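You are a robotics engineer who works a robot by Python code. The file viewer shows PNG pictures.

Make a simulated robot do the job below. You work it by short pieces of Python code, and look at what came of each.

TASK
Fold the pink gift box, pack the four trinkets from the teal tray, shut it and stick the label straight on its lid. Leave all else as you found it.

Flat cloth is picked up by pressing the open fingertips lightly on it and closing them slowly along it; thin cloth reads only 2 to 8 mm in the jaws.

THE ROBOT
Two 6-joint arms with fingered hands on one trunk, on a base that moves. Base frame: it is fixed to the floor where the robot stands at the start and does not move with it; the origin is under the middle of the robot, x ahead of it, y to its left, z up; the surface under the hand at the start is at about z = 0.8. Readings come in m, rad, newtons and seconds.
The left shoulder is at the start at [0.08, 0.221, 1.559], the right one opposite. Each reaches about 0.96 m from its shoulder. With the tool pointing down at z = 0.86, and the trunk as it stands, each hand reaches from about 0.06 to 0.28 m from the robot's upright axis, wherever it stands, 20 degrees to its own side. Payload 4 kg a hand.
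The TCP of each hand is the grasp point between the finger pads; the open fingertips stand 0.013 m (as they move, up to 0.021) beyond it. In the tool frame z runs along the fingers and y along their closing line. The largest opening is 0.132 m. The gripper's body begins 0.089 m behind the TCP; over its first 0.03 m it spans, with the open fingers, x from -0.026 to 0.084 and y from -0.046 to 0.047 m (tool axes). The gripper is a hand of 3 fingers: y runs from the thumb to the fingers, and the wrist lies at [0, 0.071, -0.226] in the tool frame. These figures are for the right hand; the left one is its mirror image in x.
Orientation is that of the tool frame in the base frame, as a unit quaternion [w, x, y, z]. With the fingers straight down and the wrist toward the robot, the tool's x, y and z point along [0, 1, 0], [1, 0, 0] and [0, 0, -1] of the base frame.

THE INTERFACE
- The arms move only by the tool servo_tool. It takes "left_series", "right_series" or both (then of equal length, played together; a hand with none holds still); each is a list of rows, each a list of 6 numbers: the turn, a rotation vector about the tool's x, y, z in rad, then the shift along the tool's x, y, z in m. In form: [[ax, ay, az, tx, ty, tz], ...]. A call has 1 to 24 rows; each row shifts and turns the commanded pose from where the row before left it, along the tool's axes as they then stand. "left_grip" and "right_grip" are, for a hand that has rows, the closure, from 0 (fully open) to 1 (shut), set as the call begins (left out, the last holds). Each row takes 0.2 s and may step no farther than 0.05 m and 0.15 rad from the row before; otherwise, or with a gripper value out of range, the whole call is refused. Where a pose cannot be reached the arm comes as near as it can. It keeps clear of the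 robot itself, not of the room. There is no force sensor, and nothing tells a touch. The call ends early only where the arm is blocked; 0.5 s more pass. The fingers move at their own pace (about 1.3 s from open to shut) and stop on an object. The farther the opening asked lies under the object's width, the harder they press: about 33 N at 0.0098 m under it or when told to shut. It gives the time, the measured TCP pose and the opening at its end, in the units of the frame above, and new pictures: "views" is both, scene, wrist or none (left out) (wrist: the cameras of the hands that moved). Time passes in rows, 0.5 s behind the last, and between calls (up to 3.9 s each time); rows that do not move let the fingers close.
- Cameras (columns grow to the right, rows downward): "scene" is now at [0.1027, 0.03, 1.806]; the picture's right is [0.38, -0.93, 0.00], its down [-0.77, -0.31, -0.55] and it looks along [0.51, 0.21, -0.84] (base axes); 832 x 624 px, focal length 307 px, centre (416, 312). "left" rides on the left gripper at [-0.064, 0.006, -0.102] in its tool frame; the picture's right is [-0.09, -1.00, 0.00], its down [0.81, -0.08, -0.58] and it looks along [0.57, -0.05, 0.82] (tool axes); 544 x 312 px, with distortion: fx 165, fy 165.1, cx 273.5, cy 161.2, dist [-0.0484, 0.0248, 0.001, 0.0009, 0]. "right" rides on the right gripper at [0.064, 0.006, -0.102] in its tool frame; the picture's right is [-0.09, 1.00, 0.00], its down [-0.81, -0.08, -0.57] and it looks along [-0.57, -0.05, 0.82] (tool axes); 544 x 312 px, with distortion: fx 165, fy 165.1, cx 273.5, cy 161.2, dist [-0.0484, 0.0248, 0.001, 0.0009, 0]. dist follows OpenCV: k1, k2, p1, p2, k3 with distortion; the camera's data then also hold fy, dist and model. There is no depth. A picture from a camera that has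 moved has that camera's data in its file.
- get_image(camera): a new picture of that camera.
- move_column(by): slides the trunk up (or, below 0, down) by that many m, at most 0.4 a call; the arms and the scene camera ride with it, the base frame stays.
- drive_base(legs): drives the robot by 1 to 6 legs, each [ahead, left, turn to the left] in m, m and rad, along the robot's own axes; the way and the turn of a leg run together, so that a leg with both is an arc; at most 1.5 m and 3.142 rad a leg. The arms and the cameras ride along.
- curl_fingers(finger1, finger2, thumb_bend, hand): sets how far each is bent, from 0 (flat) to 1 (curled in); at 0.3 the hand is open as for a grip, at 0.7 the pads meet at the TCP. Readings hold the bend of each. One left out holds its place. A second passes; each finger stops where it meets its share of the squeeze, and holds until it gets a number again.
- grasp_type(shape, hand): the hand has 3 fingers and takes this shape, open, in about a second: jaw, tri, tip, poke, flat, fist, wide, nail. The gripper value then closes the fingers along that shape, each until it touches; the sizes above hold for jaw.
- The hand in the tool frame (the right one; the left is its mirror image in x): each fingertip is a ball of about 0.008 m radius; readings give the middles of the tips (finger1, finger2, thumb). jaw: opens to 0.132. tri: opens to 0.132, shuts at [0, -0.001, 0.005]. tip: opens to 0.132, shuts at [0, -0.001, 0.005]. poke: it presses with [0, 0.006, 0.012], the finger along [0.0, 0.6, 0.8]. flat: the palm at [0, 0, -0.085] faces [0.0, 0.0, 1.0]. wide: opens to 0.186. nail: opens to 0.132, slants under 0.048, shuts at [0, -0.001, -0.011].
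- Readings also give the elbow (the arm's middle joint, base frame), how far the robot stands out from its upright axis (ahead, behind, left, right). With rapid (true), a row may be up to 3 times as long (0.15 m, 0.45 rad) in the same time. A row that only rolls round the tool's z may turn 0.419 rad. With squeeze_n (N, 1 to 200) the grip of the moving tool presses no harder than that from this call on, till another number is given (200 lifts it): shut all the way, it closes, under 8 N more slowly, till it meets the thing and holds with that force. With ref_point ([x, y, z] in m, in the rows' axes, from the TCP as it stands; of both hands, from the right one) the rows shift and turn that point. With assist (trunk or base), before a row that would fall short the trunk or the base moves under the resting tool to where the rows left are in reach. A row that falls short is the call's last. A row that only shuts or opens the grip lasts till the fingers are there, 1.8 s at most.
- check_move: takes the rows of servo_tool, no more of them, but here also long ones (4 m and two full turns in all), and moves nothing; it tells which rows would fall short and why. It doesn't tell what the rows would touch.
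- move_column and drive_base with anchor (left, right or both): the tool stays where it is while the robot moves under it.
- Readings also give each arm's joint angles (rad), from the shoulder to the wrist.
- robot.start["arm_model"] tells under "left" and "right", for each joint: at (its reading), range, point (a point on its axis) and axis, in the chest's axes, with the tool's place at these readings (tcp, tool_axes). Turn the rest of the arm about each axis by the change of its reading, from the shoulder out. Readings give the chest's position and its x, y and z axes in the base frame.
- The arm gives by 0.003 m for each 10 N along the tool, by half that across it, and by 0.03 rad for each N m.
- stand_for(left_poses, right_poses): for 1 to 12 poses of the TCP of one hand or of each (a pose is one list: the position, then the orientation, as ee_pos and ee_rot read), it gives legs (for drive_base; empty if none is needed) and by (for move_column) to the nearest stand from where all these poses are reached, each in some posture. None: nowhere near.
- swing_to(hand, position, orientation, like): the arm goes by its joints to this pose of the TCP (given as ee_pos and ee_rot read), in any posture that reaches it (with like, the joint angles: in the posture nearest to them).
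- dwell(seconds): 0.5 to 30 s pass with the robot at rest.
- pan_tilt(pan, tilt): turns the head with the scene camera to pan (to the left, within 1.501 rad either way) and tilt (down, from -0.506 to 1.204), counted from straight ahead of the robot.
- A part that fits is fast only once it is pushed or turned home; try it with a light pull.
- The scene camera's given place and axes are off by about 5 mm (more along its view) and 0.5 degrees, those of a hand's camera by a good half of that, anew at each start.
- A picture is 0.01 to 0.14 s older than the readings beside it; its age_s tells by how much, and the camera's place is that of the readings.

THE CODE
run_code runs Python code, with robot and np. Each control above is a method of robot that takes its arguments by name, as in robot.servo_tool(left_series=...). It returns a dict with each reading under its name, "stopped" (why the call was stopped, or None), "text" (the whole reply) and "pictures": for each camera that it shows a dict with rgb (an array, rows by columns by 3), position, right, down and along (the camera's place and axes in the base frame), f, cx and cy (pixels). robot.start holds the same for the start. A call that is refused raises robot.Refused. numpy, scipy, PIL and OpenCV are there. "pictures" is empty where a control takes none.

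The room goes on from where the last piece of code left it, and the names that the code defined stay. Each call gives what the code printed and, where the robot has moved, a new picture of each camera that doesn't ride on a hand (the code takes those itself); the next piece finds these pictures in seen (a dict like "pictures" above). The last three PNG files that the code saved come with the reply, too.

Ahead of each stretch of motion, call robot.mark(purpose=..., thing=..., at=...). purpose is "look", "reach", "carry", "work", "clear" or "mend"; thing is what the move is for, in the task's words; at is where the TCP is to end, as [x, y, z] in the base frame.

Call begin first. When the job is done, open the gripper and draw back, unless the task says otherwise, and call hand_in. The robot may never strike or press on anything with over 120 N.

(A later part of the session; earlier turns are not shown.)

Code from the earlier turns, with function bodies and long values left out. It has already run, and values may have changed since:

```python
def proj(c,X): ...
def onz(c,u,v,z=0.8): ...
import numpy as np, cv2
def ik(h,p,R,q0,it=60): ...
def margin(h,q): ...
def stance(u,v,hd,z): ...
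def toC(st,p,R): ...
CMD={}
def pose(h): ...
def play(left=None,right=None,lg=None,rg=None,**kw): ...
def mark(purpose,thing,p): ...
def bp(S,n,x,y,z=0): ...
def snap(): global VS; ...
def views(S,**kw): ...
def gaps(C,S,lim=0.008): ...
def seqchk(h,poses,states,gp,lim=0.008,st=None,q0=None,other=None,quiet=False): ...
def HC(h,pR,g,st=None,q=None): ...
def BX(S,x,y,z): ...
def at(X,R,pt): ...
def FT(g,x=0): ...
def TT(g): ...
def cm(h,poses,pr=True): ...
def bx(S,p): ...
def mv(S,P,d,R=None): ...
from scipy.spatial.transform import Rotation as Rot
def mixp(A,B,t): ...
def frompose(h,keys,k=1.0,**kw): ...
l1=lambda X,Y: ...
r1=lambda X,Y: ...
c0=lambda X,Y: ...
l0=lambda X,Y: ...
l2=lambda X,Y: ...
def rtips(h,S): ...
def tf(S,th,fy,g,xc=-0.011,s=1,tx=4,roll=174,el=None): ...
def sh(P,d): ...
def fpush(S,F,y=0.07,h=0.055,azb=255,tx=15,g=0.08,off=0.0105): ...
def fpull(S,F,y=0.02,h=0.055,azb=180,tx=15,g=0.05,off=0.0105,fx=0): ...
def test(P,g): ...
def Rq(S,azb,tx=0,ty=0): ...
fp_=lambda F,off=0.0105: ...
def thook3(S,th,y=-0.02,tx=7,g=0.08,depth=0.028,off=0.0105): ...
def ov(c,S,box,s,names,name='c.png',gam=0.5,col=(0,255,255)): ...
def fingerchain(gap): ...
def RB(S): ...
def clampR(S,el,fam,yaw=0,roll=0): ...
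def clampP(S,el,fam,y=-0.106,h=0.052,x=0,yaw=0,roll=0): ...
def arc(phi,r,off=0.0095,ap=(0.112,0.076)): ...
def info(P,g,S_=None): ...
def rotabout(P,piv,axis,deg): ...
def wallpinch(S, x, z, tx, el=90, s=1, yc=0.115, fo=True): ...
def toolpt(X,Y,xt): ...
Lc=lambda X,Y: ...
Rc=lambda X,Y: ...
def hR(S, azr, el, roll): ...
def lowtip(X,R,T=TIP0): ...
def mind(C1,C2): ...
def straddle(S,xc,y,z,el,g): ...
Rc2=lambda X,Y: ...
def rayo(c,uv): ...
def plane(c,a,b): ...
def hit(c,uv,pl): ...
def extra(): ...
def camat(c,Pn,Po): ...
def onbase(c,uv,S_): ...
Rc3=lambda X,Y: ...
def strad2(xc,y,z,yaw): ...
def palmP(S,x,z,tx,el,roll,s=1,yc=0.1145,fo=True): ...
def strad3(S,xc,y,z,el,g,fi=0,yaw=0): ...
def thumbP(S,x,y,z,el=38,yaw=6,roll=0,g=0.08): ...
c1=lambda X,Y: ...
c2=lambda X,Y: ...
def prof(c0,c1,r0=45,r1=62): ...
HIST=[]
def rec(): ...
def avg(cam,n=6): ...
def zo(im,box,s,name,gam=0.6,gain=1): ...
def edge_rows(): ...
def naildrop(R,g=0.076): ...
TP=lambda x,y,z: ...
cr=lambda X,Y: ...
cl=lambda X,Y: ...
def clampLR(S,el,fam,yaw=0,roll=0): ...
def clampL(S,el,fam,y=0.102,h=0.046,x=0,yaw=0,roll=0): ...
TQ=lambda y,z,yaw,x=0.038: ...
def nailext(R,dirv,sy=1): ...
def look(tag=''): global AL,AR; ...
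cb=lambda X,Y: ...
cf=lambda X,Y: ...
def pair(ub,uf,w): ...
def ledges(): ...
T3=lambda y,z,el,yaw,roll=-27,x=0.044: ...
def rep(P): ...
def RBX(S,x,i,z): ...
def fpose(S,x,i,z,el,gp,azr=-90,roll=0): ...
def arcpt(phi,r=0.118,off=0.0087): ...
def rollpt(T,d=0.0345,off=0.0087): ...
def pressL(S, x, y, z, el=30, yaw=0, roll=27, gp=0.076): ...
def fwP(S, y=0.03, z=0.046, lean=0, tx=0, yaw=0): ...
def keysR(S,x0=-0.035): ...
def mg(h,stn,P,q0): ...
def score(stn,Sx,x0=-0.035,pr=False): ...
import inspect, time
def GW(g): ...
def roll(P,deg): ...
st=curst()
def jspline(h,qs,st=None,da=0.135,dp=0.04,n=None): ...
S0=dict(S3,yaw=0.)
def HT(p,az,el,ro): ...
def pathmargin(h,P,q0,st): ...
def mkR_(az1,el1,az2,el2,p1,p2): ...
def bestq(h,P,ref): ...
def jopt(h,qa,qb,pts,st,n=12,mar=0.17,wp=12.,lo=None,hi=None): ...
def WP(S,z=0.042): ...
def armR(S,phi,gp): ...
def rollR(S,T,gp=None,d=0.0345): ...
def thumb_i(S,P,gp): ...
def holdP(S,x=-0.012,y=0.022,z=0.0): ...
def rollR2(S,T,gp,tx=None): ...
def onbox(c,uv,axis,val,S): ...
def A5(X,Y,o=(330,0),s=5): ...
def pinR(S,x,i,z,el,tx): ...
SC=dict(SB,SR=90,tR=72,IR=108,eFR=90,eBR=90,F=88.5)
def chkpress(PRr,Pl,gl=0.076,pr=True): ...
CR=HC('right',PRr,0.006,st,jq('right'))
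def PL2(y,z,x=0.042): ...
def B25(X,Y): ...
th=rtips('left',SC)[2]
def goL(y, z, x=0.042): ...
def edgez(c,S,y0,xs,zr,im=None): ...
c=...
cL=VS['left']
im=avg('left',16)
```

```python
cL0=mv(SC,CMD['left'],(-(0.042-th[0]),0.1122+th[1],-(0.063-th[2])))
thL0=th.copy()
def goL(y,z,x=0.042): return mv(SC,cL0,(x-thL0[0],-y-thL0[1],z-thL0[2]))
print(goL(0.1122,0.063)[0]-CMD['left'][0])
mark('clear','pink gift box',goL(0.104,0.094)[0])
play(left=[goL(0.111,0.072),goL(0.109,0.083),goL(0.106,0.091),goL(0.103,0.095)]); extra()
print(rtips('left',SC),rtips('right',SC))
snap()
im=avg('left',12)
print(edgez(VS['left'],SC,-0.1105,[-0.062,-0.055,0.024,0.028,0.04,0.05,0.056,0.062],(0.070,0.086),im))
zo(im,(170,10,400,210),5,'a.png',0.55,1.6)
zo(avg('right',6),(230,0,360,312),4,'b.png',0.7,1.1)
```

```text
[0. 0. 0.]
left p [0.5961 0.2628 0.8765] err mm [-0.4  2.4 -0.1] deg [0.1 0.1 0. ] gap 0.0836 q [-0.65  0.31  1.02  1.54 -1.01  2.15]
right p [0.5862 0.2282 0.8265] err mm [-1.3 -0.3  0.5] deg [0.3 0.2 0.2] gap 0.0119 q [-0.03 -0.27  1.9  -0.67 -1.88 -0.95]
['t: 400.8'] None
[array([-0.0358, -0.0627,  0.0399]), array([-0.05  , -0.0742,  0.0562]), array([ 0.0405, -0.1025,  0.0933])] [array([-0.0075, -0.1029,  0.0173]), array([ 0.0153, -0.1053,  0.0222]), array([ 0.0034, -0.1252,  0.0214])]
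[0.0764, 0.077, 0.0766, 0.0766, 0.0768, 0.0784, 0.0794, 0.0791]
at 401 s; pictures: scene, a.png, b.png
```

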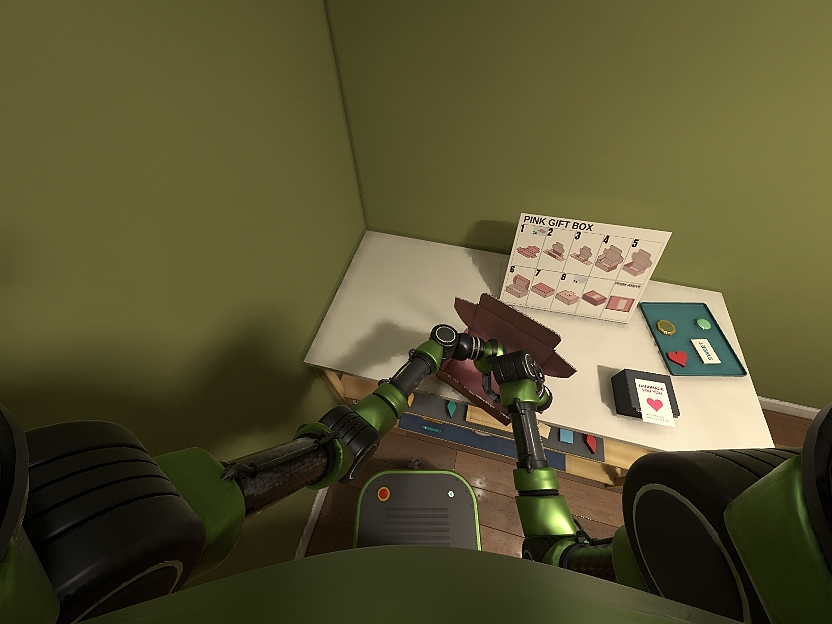

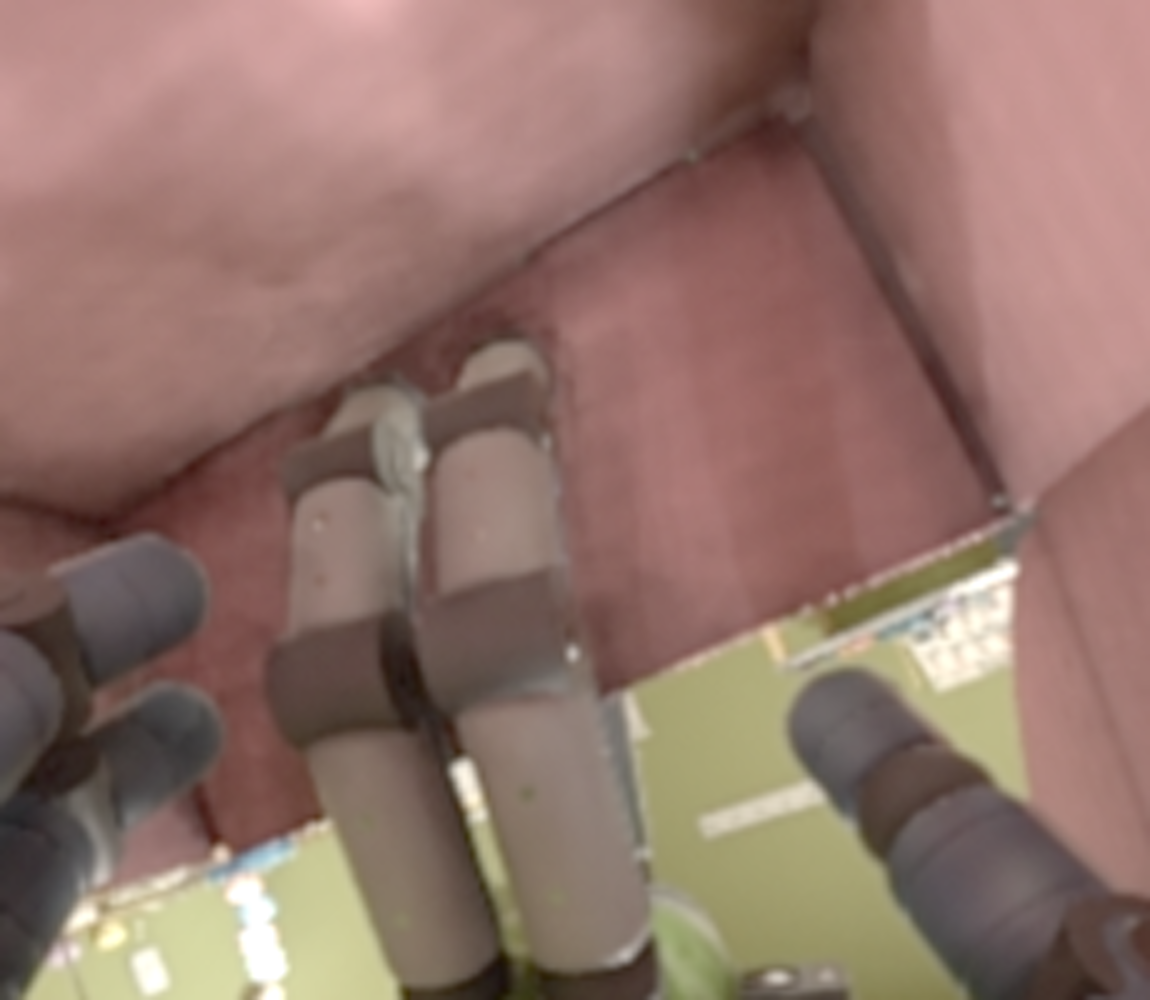

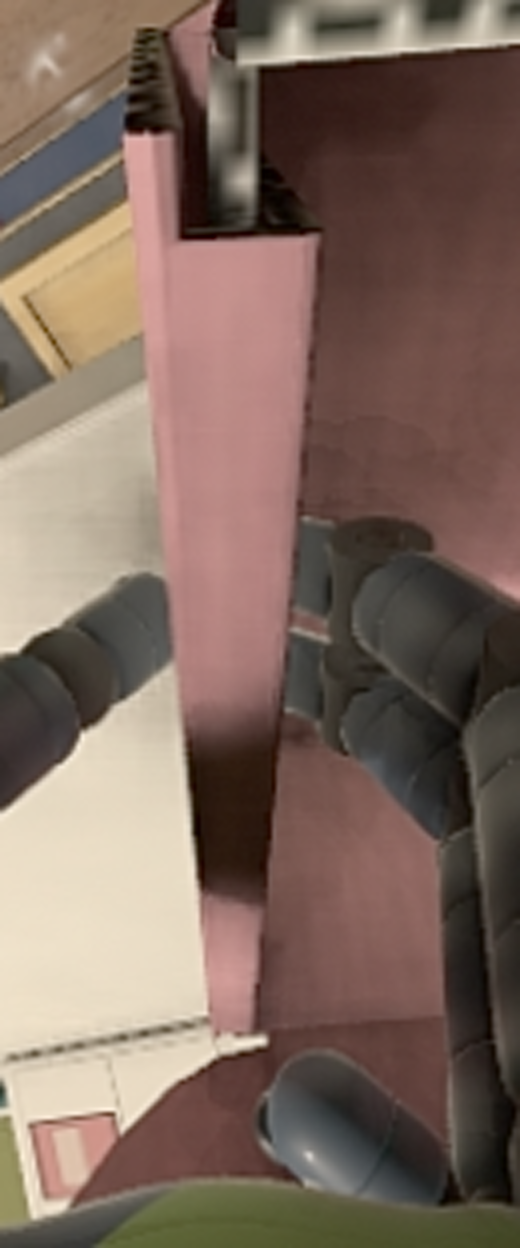

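```python
snap()
zo(avg('scene',6),(600,285,760,440),7,'a.png',0.9,1.0)
cS=VS['scene']
def S7(X,Y,o=(600,285),s=7): return (o[0]+(X+0.5)/s-0.5,o[1]+(Y+0.5)/s-0.5)
def sideR(S,s,el,az=90,ro=0):
    a,e=np.radians(az),np.radians(el)
    z=-np.array([np.cos(e)*np.cos(a),s*np.cos(e)*np.sin(a),np.sin(e)]);y=np.array([np.sin(a),-s*np.cos(a),0])
    return RB(S)@np.stack([np.cross(y,z),y,z],1)@Rot.from_euler('z',ro,degrees=True).as_matrix()
def lidpt(S,sl,y,n=0.0):
    """point on the lid: sl along it from its hinge, n out of its outer face"""
    a=bp(S,'lid',0.1522,y);b=bp(S,'lid',0.3022,y);e=(b-a)/np.linalg.norm(b-a);nn=np.cross(RB(S)[:,1],e)
    return a+sl*e+n*nn
def dustP(S,s,d,gp,sl=0.05,w=0.042,el=18,az=82,off=0.0087):
    t=np.radians(d);R=sideR(S,s,el,az)
    X=lidpt(S,sl,s*(0.1073+w*np.cos(t)+off*np.sin(t)),-w*np.sin(t)+off*np.cos(t))
    return at(X,R,TT(gp))
def topR(S,el,az=180,ro=0):  # rear toward az, fingers on the upper/far side
    return hR(S,az,el,ro)
def tuckpt(S,lam,tau,d=0.04,y=0.0,off=0.0087):
    l,t=np.radians(lam),np.radians(lam+tau)
    return BX(S,0.0772-0.1505*np.sin(l)-d*np.sin(t)+off*np.cos(t),y,0.075+0.1505*np.cos(l)+d*np.cos(t)+off*np.sin(t))
def downR(psi,tx=0,azt=180):
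    y=np.array([np.cos(np.radians(psi)),np.sin(np.radians(psi)),0]);z=np.array([0,0,-1.]);R=np.stack([np.cross(y,z),y,z],1)
    ax=np.array([-np.sin(np.radians(azt)),np.cos(np.radians(azt)),0])
    return Rot.from_rotvec(np.radians(tx)*ax).as_matrix()@R
print(np.round(lidpt(SC,0.1,0,0.01)-lidpt(SC,0.1,0,0),4), np.round(downR(90,10),2))
TRK=[(0.96,-0.22),(1.00,-0.34),(0.85,-0.235),(0.895,-0.325)]
def mgb(h,stn,P,refs):
    b=(-9,None)
    for r in refs:
        m,q=mg(h,stn,P,r)
        if m>b[0] and q[2]>0.25 and q[4]<0.2: b=(m,q)
    return b if b[1] is not None else (-1,None)
RR_=[[0.3,0.2,1.3,0,-1.2,-1.0],[0.3,0.1,1.5,-1.0,-1.5,0.0]];RL_=[[-0.3,0.1,1.5,1.0,-1.5,0.0],[-0.3,0.2,1.3,0,-1.2,0.5]]
def allposes(S):
    D={}
    D['pick']=[('right',(np.array([u,v,0.815]),downR(100,8))) for u,v in TRK]
    D['put']=[('right',(BX(S,-0.005,y,z),downR(90+S['yaw'],8))) for y,z in ((0.055,0.015),(-0.055,0.015),(0.0,0.13))]
    D['dR']=[('right',dustP(S,-1,d,g)) for d,g in ((-25,0.04),(90,0.045),(178,0.003))]
    D['dL']=[('left',dustP(S,1,d,g,0.085)) for d,g in ((-25,0.04),(90,0.045),(178,0.003))]
    D['clamp']=[('left',clampL(S,25,0))]
    D['tuckTop']=[('right',at(tuckpt(S,l,t),topR(S,e),TT(0.04))) for l,t,e in ((4,-20,88),(4,110,88),(68,108,50))]
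    D['tuckSide']=[('right',rotabout(at(tuckpt(S,l,t,y=-0.06),sideR(S,-1,35,90),TT(0.04)),tuckpt(S,l,t,y=-0.06),RB(S)[:,1],-r)) for l,t,r in ((4,-20,0),(4,110,0),(68,108,40))]
    D['label']=[('right',(np.array([0.60,-0.075,0.875]),hR(S0,180,5,0))),('right',(BX(S,-0.045,-0.02,0.1),hR(S,180,20,0)))]
    return D
def evals(S,stn,keys=None):
    o={}
    for k,L in allposes(S).items():
        if keys and k not in keys: continue
        o[k]=[round(mgb(h,stn,P,RR_ if h=='right' else RL_)[0],2) for h,P in L]
    return o
SD=dict(SC,u=0.67,v=0.27,yaw=0.,tR=88,IR=92)
t0=time.time()
for stv in ((0.25,0.05,0,1.3),(0.25,0.05,0,1.44),(0.25,0.15,0,1.44),(0.25,0.25,0,1.44),(0.25,0.25,0,1.57)):
    print(stv,evals(SD,stance(*stv)))
print(time.time()-t0)
```

```text
[ 0.0092 -0.0039  0.0006] [[-0.98  0.    0.17]
 [ 0.    1.   -0.  ]
 [-0.17 -0.   -0.98]]
(0.25, 0.05, 0, 1.3) {'pick': [0.49, 0.72, 0.37, 0.52], 'put': [-0.13, -0.29, -0.47], 'dR': [-0.26, -0.21, -0.13], 'dL': [-0.75, -0.97, -0.91], 'clamp': [-0.81], 'tuckTop': [-0.45, -0.47, -0.18], 'tuckSide': [-0.17, -0.14, 0.25], 'label': [0.23, 0.18]}
(0.25, 0.05, 0, 1.44) {'pick': [0.52, -1.0, 0.68, 0.85], 'put': [-1.0, 0.07, -0.18], 'dR': [-1.0, -0.08, 0.02], 'dL': [-1.0, -0.43, -0.55], 'clamp': [-0.29], 'tuckTop': [-0.22, -0.24, 0.2], 'tuckSide': [-0.08, -0.03, 0.57], 'label': [0.49, 0.53]}
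(0.25, 0.15, 0, 1.44) {'pick': [0.45, -1.0, 0.82, 0.83], 'put': [0.09, 0.01, -0.26], 'dR': [-0.16, -0.26, -0.17], 'dL': [-1.0, -0.62, -0.58], 'clamp': [-0.38], 'tuckTop': [-0.46, -0.44, 0.13], 'tuckSide': [-0.26, -0.22, 0.39], 'label': [0.35, 0.54]}
(0.25, 0.25, 0, 1.44) {'pick': [-1, -1.0, 0.97, 0.42], 'put': [0.01, 0.06, -0.24], 'dR': [-1, -0.41, -0.33], 'dL': [-0.42, -0.54, -0.47], 'clamp': [-0.3], 'tuckTop': [-0.63, -0.6, 0.12], 'tuckSide': [-0.43, -0.42, 0.15], 'label': [0.51, 0.61]}
(0.25, 0.25, 0, 1.57) {'pick': [-1.0, -1.0, -1, -1], 'put': [0.47, 0.41, 0.06], 'dR': [-1, -1.0, -1.0], 'dL': [-1.0, -1, -1], 'clamp': [-1], 'tuckTop': [-0.34, -0.29, 0.5], 'tuckSide': [-0.26, -0.23, 0.44], 'label': [0.72, 0.73]}
1.4173729419708252
at 401 s; pictures: a.png
```

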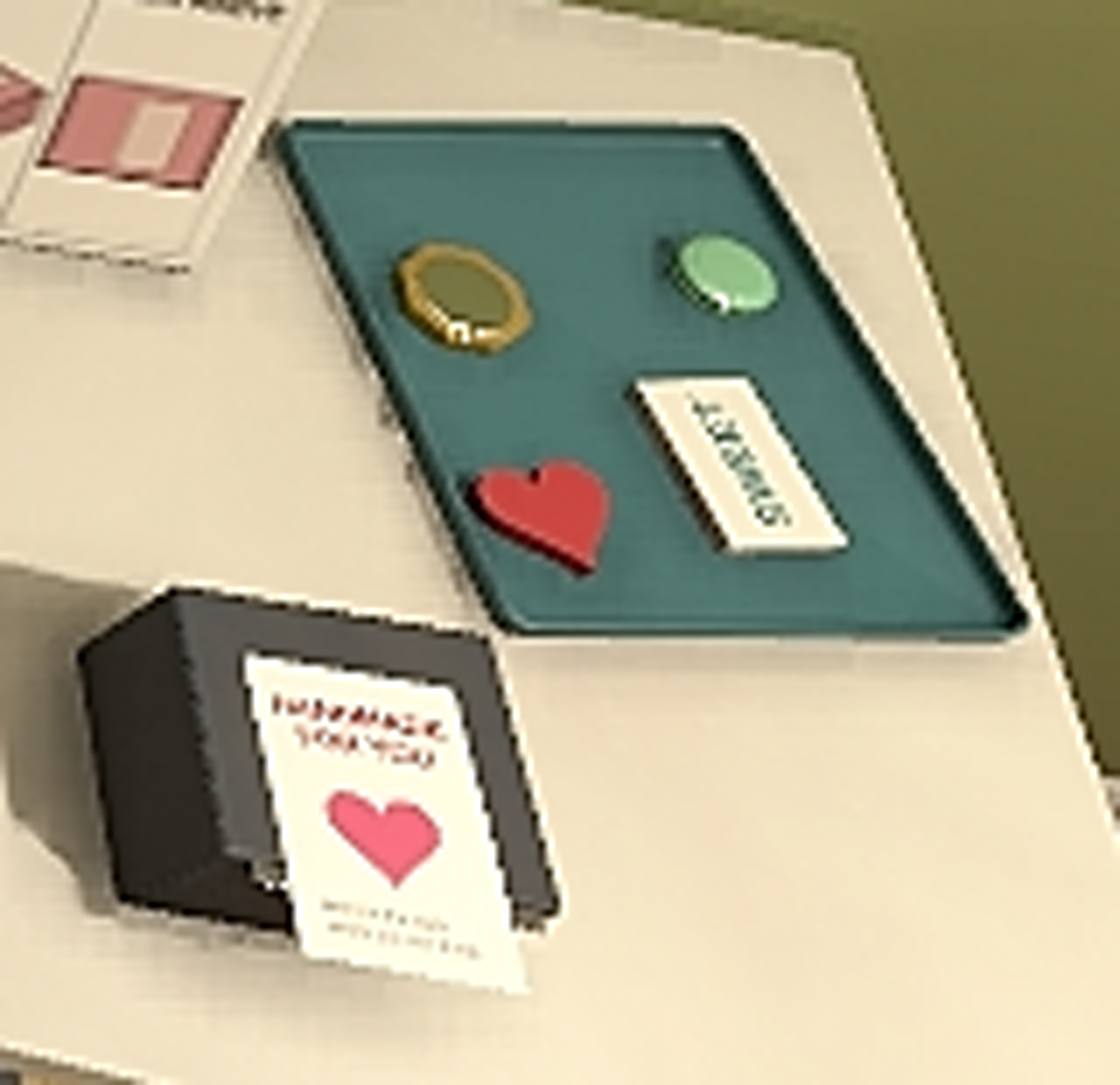

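```python
def sideR(S,s,el,az=90,ro=0,fam=1):
    a,e=np.radians(az),np.radians(el)
    z=-np.array([np.cos(e)*np.cos(a),s*np.cos(e)*np.sin(a),np.sin(e)]);y=np.array([np.sin(a),-s*np.cos(a),0])*(1 if fam==0 else -1)
    return RB(S)@np.stack([np.cross(y,z),y,z],1)@Rot.from_euler('z',ro,degrees=True).as_matrix()
def dustP(S,s,d,gp,sl=0.055,w=0.04,el=18,az=85,off=0.0087,fam=1,ro=0):
    t=np.radians(d);R=sideR(S,s,el,az,ro,fam)
    X=lidpt(S,sl,s*(0.1073+w*np.cos(t)+off*np.sin(t)),-w*np.sin(t)+off*np.cos(t))
    return at(X,R,TT(gp) if fam==0 else FT(gp))
def wrapq(q):
    q=np.array(q);q[5]=(q[5]+np.pi)%(2*np.pi)-np.pi;return q
def mgb(h,stn,P,refs=None):
    s=1 if h=='right' else -1
    refs=refs or [[0.5*s,0.1,1.4,0.8*s,-1.4,-2.0*s],[0.3*s,0.1,1.5,-0.9*s,-1.4,-0.3*s]]
    b=(-1,None)
    for r in refs:
        q,e=ik(h,*toC(stn,*P),np.array(r))[:2]
        if e<1e-3:
            q=wrapq(q);m=float(np.min(margin(h,q)))
            if m>b[0] and q[2]>0.25 and q[4]<0.2: b=(m,q)
    return b
def tab(h,Ps,stvs):
    for sv in stvs:
        stn=stance(*sv);r=[mgb(h,stn,P) for P in Ps]
        print(sv,' | '.join('%5.2f (q2 %.1f q4 %.1f q5 %.1f)'%(m,q[2],q[4],q[5]) if q is not None else '  none' for m,q in r))
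print(np.round(mgb('left',st,pose('left'))[1],2),np.round(mgb('right',st,pose('right'))[1],2))
SV=[(u,v,0,z) for u in (0.15,0.25) for v in (0.1,0.27) for z in (1.35,1.5)]
print('dR fam1');tab('right',[dustP(SD,-1,d,g) for d,g in ((-30,0.04),(90,0.045),(178,0.003))],SV)
print('dL fam1');tab('left',[dustP(SD,1,d,g,0.085) for d,g in ((-30,0.04),(90,0.045),(178,0.003))],SV)
print('clamp 1/0');tab('left',[clampL(SD,35,1),clampL(SD,25,0)],SV)
```

```text
[-0.64  0.32  1.    1.54 -1.01  2.14] [-0.03 -0.26  1.89 -0.67 -1.89 -0.96]
dR fam1
(0.15, 0.1, 0, 1.35) -0.05 (q2 1.3 q4 -0.9 q5 -3.1) |  0.05 (q2 1.5 q4 -0.9 q5 -3.0) |  0.09 (q2 1.5 q4 -0.8 q5 -2.9)
(0.15, 0.1, 0, 1.5)  0.43 (q2 0.5 q4 -0.9 q5 2.4) |  0.31 (q2 0.9 q4 -0.8 q5 2.7) |  0.35 (q2 0.9 q4 -0.7 q5 2.6)
(0.15, 0.27, 0, 1.35) -0.08 (q2 1.2 q4 -1.2 q5 3.1) | -0.11 (q2 1.5 q4 -1.2 q5 -3.1) | -0.07 (q2 1.5 q4 -1.1 q5 -3.1)
(0.15, 0.27, 0, 1.5)   none |  0.36 (q2 0.9 q4 -1.1 q5 2.6) |  0.34 (q2 0.9 q4 -1.0 q5 2.7)
(0.25, 0.1, 0, 1.35)  0.07 (q2 1.7 q4 -1.0 q5 -2.9) |  0.12 (q2 1.8 q4 -0.9 q5 -2.9) |  0.21 (q2 1.8 q4 -0.8 q5 -2.8)
(0.25, 0.1, 0, 1.5)  0.23 (q2 1.1 q4 -0.8 q5 2.8) |  0.19 (q2 1.3 q4 -0.8 q5 2.8) |  0.18 (q2 1.3 q4 -0.6 q5 2.8)
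(0.25, 0.27, 0, 1.35) -0.10 (q2 1.6 q4 -1.3 q5 -3.1) | -0.08 (q2 1.8 q4 -1.3 q5 -3.1) | -0.03 (q2 1.8 q4 -1.2 q5 -3.0)
(0.25, 0.27, 0, 1.5)  0.30 (q2 1.0 q4 -1.2 q5 2.7) |  0.26 (q2 1.3 q4 -1.2 q5 2.7) |  0.23 (q2 1.3 q4 -1.1 q5 2.8)
dL fam1
(0.15, 0.1, 0, 1.35)  0.05 (q2 0.9 q4 -1.5 q5 2.9) | -0.07 (q2 1.3 q4 -1.5 q5 3.1) | -0.12 (q2 1.3 q4 -1.5 q5 3.1)
(0.15, 0.1, 0, 1.5)   none |  0.48 (q2 0.5 q4 -1.4 q5 2.5) |  0.39 (q2 0.7 q4 -1.3 q5 2.6)
(0.15, 0.27, 0, 1.35) -0.11 (q2 1.3 q4 -1.3 q5 -3.1) | -0.03 (q2 1.6 q4 -1.3 q5 -3.0) |  0.01 (q2 1.6 q4 -1.2 q5 -3.0)
(0.15, 0.27, 0, 1.5)  0.41 (q2 0.6 q4 -1.1 q5 2.6) |  0.23 (q2 1.0 q4 -1.2 q5 2.8) |  0.21 (q2 1.1 q4 -1.1 q5 2.8)
(0.25, 0.1, 0, 1.35) -0.09 (q2 1.4 q4 -1.6 q5 3.1) | -0.13 (q2 1.6 q4 -1.7 q5 -3.1) | -0.09 (q2 1.7 q4 -1.6 q5 -3.1)
(0.25, 0.1, 0, 1.5)  0.40 (q2 0.7 q4 -1.5 q5 2.6) |  0.30 (q2 1.1 q4 -1.6 q5 2.7) |  0.25 (q2 1.2 q4 -1.5 q5 2.8)
(0.25, 0.27, 0, 1.35) -0.02 (q2 1.7 q4 -1.3 q5 -3.0) |  0.00 (q2 1.9 q4 -1.3 q5 -3.0) |  0.05 (q2 1.9 q4 -1.2 q5 -2.9)
(0.25, 0.27, 0, 1.5)  0.19 (q2 1.2 q4 -1.2 q5 2.8) |  0.16 (q2 1.4 q4 -1.2 q5 2.8) |  0.13 (q2 1.4 q4 -1.1 q5 2.9)
clamp 1/0
(0.15, 0.1, 0, 1.35)  0.10 (q2 1.5 q4 -1.4 q5 2.9) | -0.45 (q2 0.7 q4 -2.5 q5 -0.7)
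(0.15, 0.1, 0, 1.5)  0.58 (q2 0.9 q4 -1.2 q5 2.4) |   none
(0.15, 0.27, 0, 1.35) -0.14 (q2 1.7 q4 -1.1 q5 3.1) | -0.35 (q2 1.1 q4 -2.4 q5 -0.2)
(0.15, 0.27, 0, 1.5)  0.37 (q2 1.2 q4 -0.9 q5 2.6) |   none
(0.25, 0.1, 0, 1.35)  0.14 (q2 1.8 q4 -1.6 q5 2.9) | -0.67 (q2 1.2 q4 -2.7 q5 -0.7)
(0.25, 0.1, 0, 1.5)  0.56 (q2 1.2 q4 -1.4 q5 2.4) |   none
(0.25, 0.27, 0, 1.35) -0.08 (q2 2.0 q4 -1.1 q5 3.1) | -0.45 (q2 1.5 q4 -2.5 q5 -0.1)
(0.25, 0.27, 0, 1.5)  0.38 (q2 1.4 q4 -0.9 q5 2.6) | -0.08 (q2 0.7 q4 -2.1 q5 -0.7)
at 401 s; pictures: none, as the robot has not moved
```

```python
def mgf(h,stn,P,ref):
    q,e=ik(h,*toC(stn,*P),np.array(ref))[:2]
    if e>1e-3 or q[4]>0.2: return -1.
    return float(min(np.min(margin(h,q)),q[2]-0.15))
def tuckS(S,l,t,r,gp=0.04,y=-0.055,el=35,az=90,d=0.04):
    X=tuckpt(S,l,t,d=d,y=y);return rotabout(at(X,sideR(S,-1,el,az,0,0),TT(gp)),X,RB(S)[:,1],-r)
def allposes(S):
    D={}
    D['pick']=[('right',(np.array([u,v,0.815]),downR(100,8)),[0.3,0.4,1.0,0,-1.0,-1.0]) for u,v in TRK]
    D['put']=[('right',(BX(S,-0.008,y,z),downR(90+S['yaw'],10,180+S['yaw'])),[-0.2,0,1.6,-0.7,-1.6,-0.9]) for y,z in ((0.055,0.015),(-0.055,0.015),(-0.03,0.11))]
    D['dR']=[('right',dustP(S,-1,d,g,fam=0,az=95,el=20),[0.6,0.1,1.4,-1.2,-1.7,0.0]) for d,g in ((-30,0.04),(90,0.045),(178,0.003))]
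    D['dL']=[('left',dustP(S,1,d,g,0.06,el=25,az=92),[-0.6,0.3,1.0,1.5,-1.1,2.3]) for d,g in ((-30,0.04),(90,0.045),(178,0.003))]
    D['clampL']=[('left',clampL(S,35,1),[-0.6,0.3,1.0,1.5,-1.1,2.3])]
    D['tuck']=[('right',tuckS(S,l,t,r),[0.6,0.1,1.4,-1.0,-1.7,0.0]) for l,t,r in ((4,-20,5),(4,110,5),(68,108,45))]
    D['label']=[('right',(np.array([0.60,-0.075,0.875]),hR(S0,180,5,0)),[0.5,-0.3,1.9,0,-1,0]),('right',(BX(S,-0.045,-0.02,0.1),hR(S,180,20,0)),[0.0,-0.3,1.9,0,-1,0])]
    return D
def evals(S,stn,keys=None):
    return {k:[round(mgf(h,stn,P,r),2) for h,P,r in L] for k,L in allposes(S).items() if not keys or k in keys}
res=[];t0=time.time()
for yaw in (-15,-25,-35):
  SD=dict(SC,u=0.675,v=0.25,yaw=yaw,tR=88,IR=92)
  for u in (0.14,0.2,0.26):
    for v in (0.0,0.1,0.2,0.3):
      for z in (1.42,1.5,1.57):
        o=evals(SD,stance(u,v,0,z),('dR','dL','clampL','tuck'))
        res.append((min(min(x) for x in o.values()),yaw,u,v,z,o))
res.sort(key=lambda t:-t[0])
for r in res[:14]: print(r)
print(time.time()-t0)
```

```text
(0.2, -35, 0.26, 0.1, 1.42, {'dR': [0.3, 0.52, 0.62], 'dL': [0.35, 0.28, 0.23], 'clampL': [0.3], 'tuck': [0.2, 0.38, 0.53]})
(0.13, -15, 0.26, 0.0, 1.42, {'dR': [0.24, 0.36, 0.45], 'dL': [0.4, 0.28, 0.2], 'clampL': [0.3], 'tuck': [0.13, 0.23, 0.67]})
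(0.07, -25, 0.26, 0.1, 1.42, {'dR': [0.14, 0.28, 0.4], 'dL': [0.32, 0.23, 0.16], 'clampL': [0.36], 'tuck': [0.07, 0.19, 0.5]})
(0.04, -15, 0.26, 0.1, 1.5, {'dR': [0.1, 0.18, 0.29], 'dL': [0.45, 0.4, 0.33], 'clampL': [0.55], 'tuck': [0.04, 0.14, 0.75]})
(-0.02, -35, 0.26, 0.2, 1.42, {'dR': [-0.02, 0.11, 0.27], 'dL': [0.32, 0.21, 0.14], 'clampL': [0.43], 'tuck': [-0.02, 0.11, 0.39]})
(-0.04, -15, 0.2, 0.1, 1.42, {'dR': [0.04, 0.1, 0.21], 'dL': [0.34, 0.2, 0.13], 'clampL': [0.4], 'tuck': [-0.04, 0.03, 0.6]})
(-0.05, -15, 0.26, 0.1, 1.42, {'dR': [0.01, 0.1, 0.22], 'dL': [0.21, 0.15, 0.09], 'clampL': [0.4], 'tuck': [-0.05, 0.04, 0.5]})
(-0.06, -25, 0.26, 0.2, 1.5, {'dR': [-0.03, 0.04, 0.17], 'dL': [0.39, 0.38, 0.31], 'clampL': [0.6], 'tuck': [-0.06, 0.05, 0.61]})
(-0.12, -25, 0.2, 0.2, 1.42, {'dR': [-0.07, 0.01, 0.12], 'dL': [0.38, 0.2, 0.12], 'clampL': [0.38], 'tuck': [-0.12, -0.04, 0.47]})
(-0.13, -15, 0.2, 0.2, 1.5, {'dR': [-0.02, -0.02, 0.08], 'dL': [0.09, 0.35, 0.29], 'clampL': [0.55], 'tuck': [-0.13, -0.07, 0.71]})
(-0.14, -25, 0.26, 0.2, 1.42, {'dR': [-0.12, -0.04, 0.1], 'dL': [0.19, 0.12, 0.06], 'clampL': [0.35], 'tuck': [-0.14, -0.05, 0.38]})
(-0.16, -15, 0.26, 0.2, 1.5, {'dR': [-0.1, -0.07, 0.05], 'dL': [0.36, 0.29, 0.23], 'clampL': [0.52], 'tuck': [-0.16, -0.09, 0.66]})
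(-0.18, -15, 0.14, 0.2, 1.42, {'dR': [-0.08, -0.08, 0.02], 'dL': [0.08, 0.17, 0.1], 'clampL': [0.32], 'tuck': [-0.18, -0.15, 0.47]})
(-0.22, -15, 0.2, 0.2, 1.42, {'dR': [-0.15, -0.12, -0.01], 'dL': [0.18, 0.09, 0.03], 'clampL': [0.28], 'tuck': [-0.22, -0.17, 0.51]})
8.847270965576172
at 401 s; pictures: none, as the robot has not moved
```

```python
res=[];t0=time.time()
for yaw in (-15,-23):
 for vb in (0.2,0.26):
  SD=dict(SC,u=0.678,v=vb,yaw=yaw,tR=88,IR=92)
  for hd in (-10,0,10):
    for v in (-0.1,-0.04,0.02,0.08):
      for z in (1.36,1.41,1.46):
        o=evals(SD,stance(0.255 if hd==0 else 0.22,v,hd,z))
        sc=min(min(x) for k,x in o.items() if k not in('pick','put'))
        res.append((sc,min(o['pick']),min(o['put']),yaw,vb,hd,v,z,o))
res.sort(key=lambda t:-t[0])
for r in res[:12]: print(r)
res.sort(key=lambda t:-min(t[:3]));print()
for r in res[:8]: print(r)
print(time.time()-t0)
```

```text
(0.2, -1.0, -1.0, -23, 0.2, 0, -0.04, 1.41, {'pick': [0.57, -1.0, 0.49, 0.65], 'put': [-1.0, -0.09, -0.33], 'dR': [0.34, 0.5, 0.58], 'dL': [0.27, 0.25, 0.23], 'clampL': [0.26], 'tuck': [0.2, 0.32, 0.64], 'label': [0.52, 0.37]})
(0.2, -1.0, -1.0, -23, 0.26, 0, 0.02, 1.41, {'pick': [0.64, -1.0, 0.56, 0.73], 'put': [-1.0, -0.09, -0.33], 'dR': [0.34, 0.5, 0.58], 'dL': [0.27, 0.25, 0.23], 'clampL': [0.26], 'tuck': [0.2, 0.32, 0.64], 'label': [0.52, 0.37]})
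(0.13, -1.0, -1.0, -15, 0.2, -10, -0.1, 1.36, {'pick': [-1.0, -1.0, 0.42, 0.58], 'put': [-1.0, -1.0, -1.0], 'dR': [0.31, 0.4, 0.48], 'dL': [0.32, 0.18, 0.13], 'clampL': [0.17], 'tuck': [0.17, 0.24, 0.7], 'label': [0.55, 0.43]})
(0.13, -1.0, -1.0, -15, 0.26, -10, -0.04, 1.36, {'pick': [-1.0, -1.0, 0.47, 0.64], 'put': [-1.0, -1.0, -1.0], 'dR': [0.31, 0.4, 0.48], 'dL': [0.32, 0.18, 0.13], 'clampL': [0.17], 'tuck': [0.17, 0.24, 0.7], 'label': [0.58, 0.43]})
(0.12, -1.0, -1.0, -15, 0.2, -10, -0.04, 1.41, {'pick': [-1.0, -1.0, 0.59, 0.58], 'put': [-1.0, -1.0, -0.09], 'dR': [0.23, 0.32, 0.4], 'dL': [0.4, 0.28, 0.19], 'clampL': [0.29], 'tuck': [0.12, 0.2, 0.77], 'label': [0.66, 0.47]})
(0.12, -1.0, -1.0, -15, 0.26, -10, 0.02, 1.41, {'pick': [-1.0, -1.0, 0.64, 0.56], 'put': [-1.0, -1.0, -0.09], 'dR': [0.23, 0.32, 0.4], 'dL': [0.4, 0.28, 0.19], 'clampL': [0.29], 'tuck': [0.12, 0.2, 0.77], 'label': [0.65, 0.47]})
(0.11, 0.31, -1.0, -15, 0.2, 0, -0.1, 1.36, {'pick': [0.5, 0.54, 0.31, 0.46], 'put': [-1.0, -0.08, -0.29], 'dR': [0.31, 0.43, 0.51], 'dL': [0.32, 0.19, 0.11], 'clampL': [0.19], 'tuck': [0.15, 0.24, 0.64], 'label': [0.47, 0.34]})
(0.11, 0.38, -1.0, -15, 0.26, 0, -0.04, 1.36, {'pick': [0.53, 0.56, 0.38, 0.53], 'put': [-1.0, -0.08, -0.29], 'dR': [0.31, 0.43, 0.51], 'dL': [0.32, 0.19, 0.11], 'clampL': [0.19], 'tuck': [0.15, 0.24, 0.64], 'label': [0.52, 0.34]})
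(0.11, -1.0, -1.0, -23, 0.2, -10, -0.04, 1.36, {'pick': [-1.0, -1.0, 0.47, 0.64], 'put': [-1.0, -0.05, -0.27], 'dR': [0.31, 0.43, 0.51], 'dL': [0.29, 0.17, 0.11], 'clampL': [0.17], 'tuck': [0.16, 0.25, 0.65], 'label': [0.58, 0.36]})
(0.11, -1.0, -1.0, -23, 0.2, -10, 0.02, 1.41, {'pick': [-1.0, -1.0, 0.64, 0.56], 'put': [-1.0, -0.03, -0.27], 'dR': [0.22, 0.33, 0.42], 'dL': [0.36, 0.25, 0.17], 'clampL': [0.3], 'tuck': [0.11, 0.2, 0.66], 'label': [0.65, 0.41]})
(0.11, -1.0, -1.0, -23, 0.26, -10, 0.02, 1.36, {'pick': [-1.0, -1.0, 0.53, 0.71], 'put': [-1.0, -0.05, -0.27], 'dR': [0.31, 0.43, 0.51], 'dL': [0.29, 0.17, 0.11], 'clampL': [0.17], 'tuck': [0.16, 0.25, 0.65], 'label': [0.5, 0.36]})
(0.11, -1.0, -1.0, -23, 0.26, -10, 0.08, 1.41, {'pick': [-1.0, -1.0, 0.71, 0.49], 'put': [-1.0, -0.03, -0.27], 'dR': [0.22, 0.33, 0.42], 'dL': [0.36, 0.25, 0.17], 'clampL': [0.3], 'tuck': [0.11, 0.2, 0.66], 'label': [0.54, 0.41]})

(-0.05, 0.45, -0.48, -15, 0.2, 0, 0.02, 1.36, {'pick': [0.58, 0.52, 0.45, 0.61], 'put': [-0.05, -0.29, -0.48], 'dR': [0.04, 0.14, 0.24], 'dL': [0.08, 0.02, -0.04], 'clampL': [0.27], 'tuck': [-0.05, 0.03, 0.39], 'label': [0.44, 0.22]})
(-0.05, 0.41, -0.48, -15, 0.26, 0, 0.08, 1.36, {'pick': [0.65, 0.41, 0.53, 0.69], 'put': [-0.05, -0.29, -0.48], 'dR': [0.04, 0.14, 0.24], 'dL': [0.08, 0.02, -0.04], 'clampL': [0.27], 'tuck': [-0.05, 0.03, 0.39], 'label': [0.34, 0.22]})
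(-0.08, 0.47, -0.5, -15, 0.2, 10, 0.02, 1.36, {'pick': [0.6, 0.52, 0.47, 0.63], 'put': [-0.12, -0.3, -0.5], 'dR': [-0.0, 0.09, 0.2], 'dL': [0.22, 0.08, 0.01], 'clampL': [0.27], 'tuck': [-0.08, -0.0, 0.36], 'label': [0.43, 0.21]})
(-0.08, 0.39, -0.5, -15, 0.26, 10, 0.08, 1.36, {'pick': [0.66, 0.39, 0.55, 0.71], 'put': [-0.12, -0.3, -0.5], 'dR': [-0.0, 0.09, 0.2], 'dL': [0.22, 0.08, 0.01], 'clampL': [0.27], 'tuck': [-0.08, -0.0, 0.36], 'label': [0.29, 0.21]})
(-0.15, 0.41, -0.51, -15, 0.2, 0, 0.08, 1.36, {'pick': [0.65, 0.41, 0.53, 0.69], 'put': [-0.2, -0.31, -0.51], 'dR': [-0.1, -0.02, 0.1], 'dL': [0.0, -0.04, -0.1], 'clampL': [0.2], 'tuck': [-0.15, -0.09, 0.31], 'label': [0.34, 0.2]})
(-0.18, 0.39, -0.51, -15, 0.2, 10, 0.08, 1.36, {'pick': [0.66, 0.39, 0.55, 0.71], 'put': [-0.22, -0.31, -0.51], 'dR': [-0.14, -0.07, 0.05], 'dL': [0.11, 0.0, -0.06], 'clampL': [0.19], 'tuck': [-0.18, -0.12, 0.29], 'label': [0.29, 0.2]})
(0.01, 0.45, -0.53, -23, 0.2, 0, 0.02, 1.36, {'pick': [0.58, 0.52, 0.45, 0.61], 'put': [-0.02, -0.33, -0.53], 'dR': [0.15, 0.29, 0.39], 'dL': [0.17, 0.09, 0.01], 'clampL': [0.26], 'tuck': [0.04, 0.14, 0.39], 'label': [0.44, 0.18]})
(0.01, 0.41, -0.53, -23, 0.26, 0, 0.08, 1.36, {'pick': [0.65, 0.41, 0.53, 0.69], 'put': [-0.02, -0.33, -0.53], 'dR': [0.15, 0.29, 0.39], 'dL': [0.17, 0.09, 0.01], 'clampL': [0.26], 'tuck': [0.04, 0.14, 0.39], 'label': [0.34, 0.18]})
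23.98361110687256
at 401 s; pictures: none, as the robot has not moved
```

```python
for vb,sv in ((0.24,(0.255,0.0,0,1.39)),(0.24,(0.255,0.0,0,1.42)),(0.24,(0.255,0.04,0,1.39))):
    SD=dict(SC,u=0.678,v=vb,yaw=-23,tR=88,IR=92);stn=stance(*sv);print(vb,sv)
    for pb in (120,135,150,165):
        o=[]
        for x,y,z in ((0,0.055,0.015),(0,-0.055,0.015),(-0.02,-0.03,0.11),(-0.02,-0.13,0.11)):
            P=(BX(SD,x,y,z),downR(pb-23,6,200));q,e=ik('right',*toC(stn,*P),np.array([-0.6,0,1.4,-0.5,-1.5,-1.0]))[:2]
            o.append('%.2f(%.1f,%.1f)'%(mgf('right',stn,P,[-0.6,0,1.4,-0.5,-1.5,-1.0]),q[2],q[5]))
        print('  put',pb,o)
    for ps in (90,120,150):
        print('  pick',ps,[round(mgf('right',stn,(np.array([u,v,0.815]),downR(ps,6)),[0.3,0.4,1.0,0,-1.0,-1.5]),2) for u,v in TRK])
    print(evals(SD,stn,('dR','dL','clampL','tuck')))
cS=VS['scene']
for nm,pts in (('ring',[(397,270),(470,243),(533,320),(480,348)]),('green',[(680,258),(730,233),(777,290),(735,312)]),('bar',[(637,381),(750,376),(848,545),(732,550)]),('heart',[(475,490),(570,460),(610,500),(598,570)]),('label',[(243,653),(452,688),(528,995),(305,955)])):
    print(nm,[np.round(onz(cS,*S7(*p),0.872 if nm=='label' else 0.818)[:2],3).tolist() for p in pts])
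```

```text
0.24 (0.255, 0.0, 0, 1.39)
  put 120 ['-1.00(0.1,-0.5)', '-0.03(1.1,-0.8)', '-0.24(1.2,-0.9)', '-0.36(1.7,-1.0)']
  put 135 ['-1.00(0.1,-0.7)', '0.07(1.1,-1.0)', '-0.13(1.3,-1.1)', '-0.23(1.7,-1.3)']
  put 150 ['-1.00(0.5,-1.0)', '0.19(1.2,-1.2)', '-0.00(1.4,-1.4)', '-0.09(1.8,-1.5)']
  put 165 ['0.40(0.6,-1.2)', '0.33(1.3,-1.4)', '0.14(1.4,-1.6)', '0.07(1.8,-1.7)']
  pick 90 [0.55, -1.0, 0.37, 0.53]
  pick 120 [0.81, 0.52, 0.68, 0.84]
  pick 150 [0.63, 0.43, 0.54, 0.34]
{'dR': [0.33, 0.48, 0.56], 'dL': [0.35, 0.22, 0.17], 'clampL': [0.23], 'tuck': [0.17, 0.3, 0.59]}
0.24 (0.255, 0.0, 0, 1.42)
  put 120 ['-1.00(0.0,-0.5)', '0.06(1.0,-0.7)', '-0.18(1.2,-0.8)', '-0.29(1.6,-0.9)']
  put 135 ['-1.00(0.1,-0.7)', '0.15(1.0,-0.9)', '-0.07(1.2,-1.1)', '-0.17(1.6,-1.2)']
  put 150 ['-1.00(0.1,-0.9)', '0.26(1.1,-1.2)', '0.06(1.3,-1.3)', '-0.03(1.7,-1.4)']
  put 165 ['-1.00(0.6,-1.2)', '0.40(1.2,-1.4)', '0.20(1.4,-1.5)', '0.12(1.8,-1.6)']
  pick 90 [0.35, -1.0, 0.43, 0.6]
  pick 120 [0.69, 0.24, 0.75, 0.91]
  pick 150 [0.69, 0.5, 0.59, 0.38]
{'dR': [0.35, 0.51, 0.59], 'dL': [-1.0, 0.26, 0.26], 'clampL': [0.28], 'tuck': [0.21, 0.34, 0.67]}
0.24 (0.255, 0.04, 0, 1.39)
  put 120 ['0.24(0.4,-0.6)', '-0.06(1.3,-0.8)', '-0.28(1.4,-0.9)', '-0.36(1.8,-1.1)']
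  put 135 ['0.26(0.6,-0.9)', '0.05(1.3,-1.1)', '-0.16(1.5,-1.2)', '-0.22(1.8,-1.3)']
  put 150 ['0.34(0.8,-1.1)', '0.18(1.4,-1.3)', '-0.02(1.5,-1.4)', '-0.08(1.9,-1.5)']
  put 165 ['0.45(0.9,-1.3)', '0.33(1.4,-1.5)', '0.13(1.6,-1.6)', '0.08(1.9,-1.7)']
  pick 90 [0.58, -1.0, 0.42, 0.58]
  pick 120 [0.85, 0.46, 0.73, 0.88]
  pick 150 [0.55, 0.34, 0.44, 0.25]
{'dR': [0.22, 0.37, 0.46], 'dL': [0.3, 0.2, 0.12], 'clampL': [0.27], 'tuck': [0.1, 0.22, 0.51]}
ring [[0.946, -0.189], [0.969, -0.225], [0.932, -0.245], [0.91, -0.219]]
green [[0.983, -0.319], [1.004, -0.345], [0.975, -0.359], [0.958, -0.337]]
bar [[0.909, -0.285], [0.923, -0.335], [0.844, -0.355], [0.83, -0.306]]
heart [[0.834, -0.203], [0.859, -0.247], [0.843, -0.26], [0.806, -0.247]]
label [[0.703, -0.06], [0.707, -0.138], [0.59, -0.143], [0.586, -0.067]]
at 401 s; pictures: none, as the robot has not moved
```

```python
print(np.round(fingerchain(0.06),4),np.round(fingerchain(0.04),4))
SC=dict(SC,tR=88,IR=92)
SD=dict(SC,u=0.68,v=0.28)
stD=stance(0.255,0.055,0,1.40)
print(evals(SD,stD))
p0=pose('left')
Lw=(np.array([0.655,0.50,0.96]),sideR(SD,1,32,98,15))
K=[mv(SC,p0,(-0.004,0.04,0.04)),(BX(SC,-0.02,0.06,0.145),mixp(p0,Lw,0.4)[1]),Lw]
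PLa,PLn=frompose('left',K,dp=0.03,k=0.5);n=len(PLn);print(n)
s_=np.clip((np.arange(n)-2.5)/(n-3.5),0,1);s_=s_*s_*(3-2*s_)
d=np.array([SD['u']-SC['u'],SD['v']-SC['v'],0])
Ss=[dict(SC,u=SC['u']+t*d[0],v=SC['v']+t*d[1]) for t in s_]
PRa=[sh(CMD['right'],t*d+np.array([0,0,0.0008*(0.05<t<0.95)])) for t in s_]
seqchk('left',PLn,Ss,[0.07]+[0.05]*(n-1),0.015,other=CR);cm('left',PLa);cm('right',PRa)
for t in np.linspace(0,1,5):
    sn=stance(0.171+0.084*t,0.43-0.375*t,13.65*(1-t),1.439);m,q=mg('left',sn,Lw,[-0.6,0.3,1.0,1.5,-1.1,2.3]);print(round(m,2),np.round(q,2))
```

```text
[[ 0.03   -0.095 ]
 [ 0.0548 -0.05  ]
 [ 0.0486 -0.0181]
 [ 0.038   0.005 ]] [[ 0.03   -0.095 ]
 [ 0.0505 -0.05  ]
 [ 0.0406 -0.018 ]
 [ 0.028   0.005 ]]
{'pick': [0.71, -1.0, 0.59, 0.75], 'put': [-1.0, -0.16, -0.38], 'dR': [0.3, 0.45, 0.54], 'dL': [0.38, 0.25, 0.18], 'clampL': [0.26], 'tuck': [0.16, 0.29, 0.59], 'label': [0.43, 0.32]}
10
left 10 rows; ikerr 0.0000 margin [1.25 1.34 1.04 1.35 0.72 0.26] max step 0.09 other (np.float64(0.008), 'f22', 'f10', 0) q end [-0.12  0.19  1.45  1.27 -1.29  2.74]
   CM: every row is in reach
   CM: every row is in reach
0.25 [-0.13  0.17  1.47  1.27 -1.28  2.75]
0.31 [ 0.16  0.14  1.52  1.3  -1.5   2.69]
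0.28 [ 0.45  0.17  1.47  1.31 -1.73  2.62]
0.09 [ 0.73  0.27  1.34  1.3  -1.92  2.53]
-0.06 [ 0.96  0.43  1.09  1.24 -2.07  2.39]
at 401 s; pictures: scene
```

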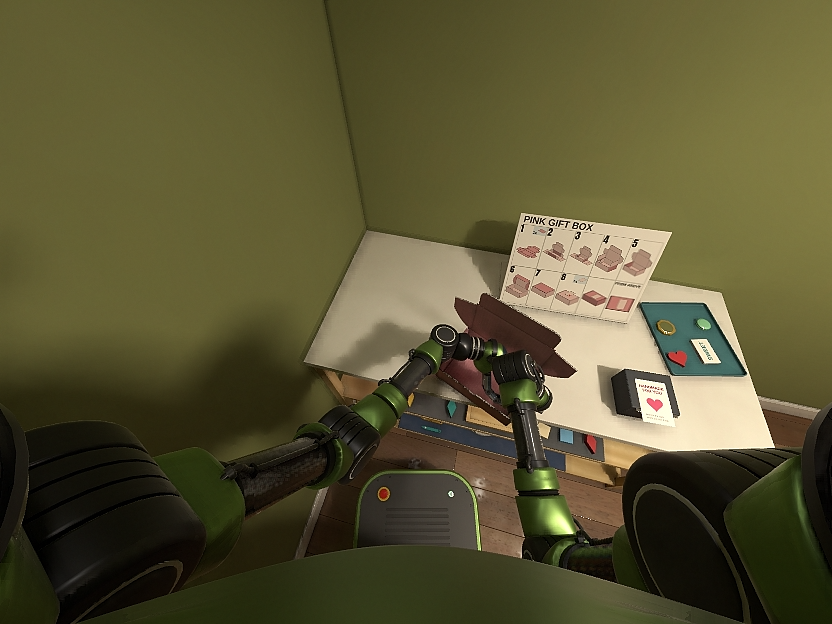

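```python
Lw=(np.array([0.675,0.475,0.96]),sideR(SD,1,30,86,12))
for t in np.linspace(0,1,5):
    sn=stance(0.171+0.084*t,0.43-0.375*t,13.65*(1-t),1.439);m,q=mg('left',sn,Lw,[-0.6,0.3,1.0,1.5,-1.1,2.3]);print(round(m,2),np.round(q,2))
m,q=mg('left',stD,sh(Lw,(0,0,-0.04)),q);print(m,gaps(HC('left',sh(Lw,(0,0,-0.04)),0.086,stD,q),SD,0.04))
K=[mv(SC,p0,(-0.002,0.04,0.04)),(BX(SC,-0.014,0.06,0.145),mixp(p0,Lw,0.4)[1]),Lw]
PLa,PLn=frompose('left',K,dp=0.03,k=0.5,n=10)
seqchk('left',PLn,Ss,[0.086]*10,0.015,other=CR)
if cm('left',PLa):
    mark('carry','pink gift box',PRa[-1][0])
    play(left=PLa,right=PRa,squeeze_n=28); extra()
views(SD)
```

```text
0.32 [-0.19  0.35  1.2   1.3  -1.39  2.69]
0.34 [ 0.07  0.29  1.29  1.3  -1.59  2.66]
0.22 [ 0.34  0.29  1.29  1.3  -1.79  2.6 ]
0.03 [ 0.6   0.36  1.19  1.27 -1.98  2.51]
-0.11 [ 0.84  0.51  0.96  1.19 -2.12  2.35]
-0.1094444838982036 {}
left 10 rows; ikerr 0.0000 margin [1.25 1.42 1.03 1.35 0.62 0.33] max step 0.09 other (np.float64(0.015), 'f12', 'f10', 0) q end [-0.19  0.38  1.17  1.3  -1.39  2.67]
    ('f21', 'F') rows 0-0 min 13.5 mm at 0
    ('f22', 'F') rows 0-0 min 15.0 mm at 0
    ('th0', 'lid') rows 0-2 min 13.4 mm at 1
    ('th1', 'lid') rows 1-1 min 14.9 mm at 1
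   CM: every row is in reach
left p [0.6761 0.4752 0.9629] err mm [0.9 1.4 2.9] deg [ 0.4 -0.1  0.1] gap 0.0848 q [-0.19  0.36  1.21  1.29 -1.39  2.69]
right p [0.6356 0.1726 0.8263] err mm [-2.2  1.6  0.3] deg [0.3 0.2 0.2] gap 0.0108 q [ 0.18 -0.17  1.8  -0.7  -1.76 -1.13]
['t: 403.4'] None
at 403 s; pictures: scene, a.png, b.png
```

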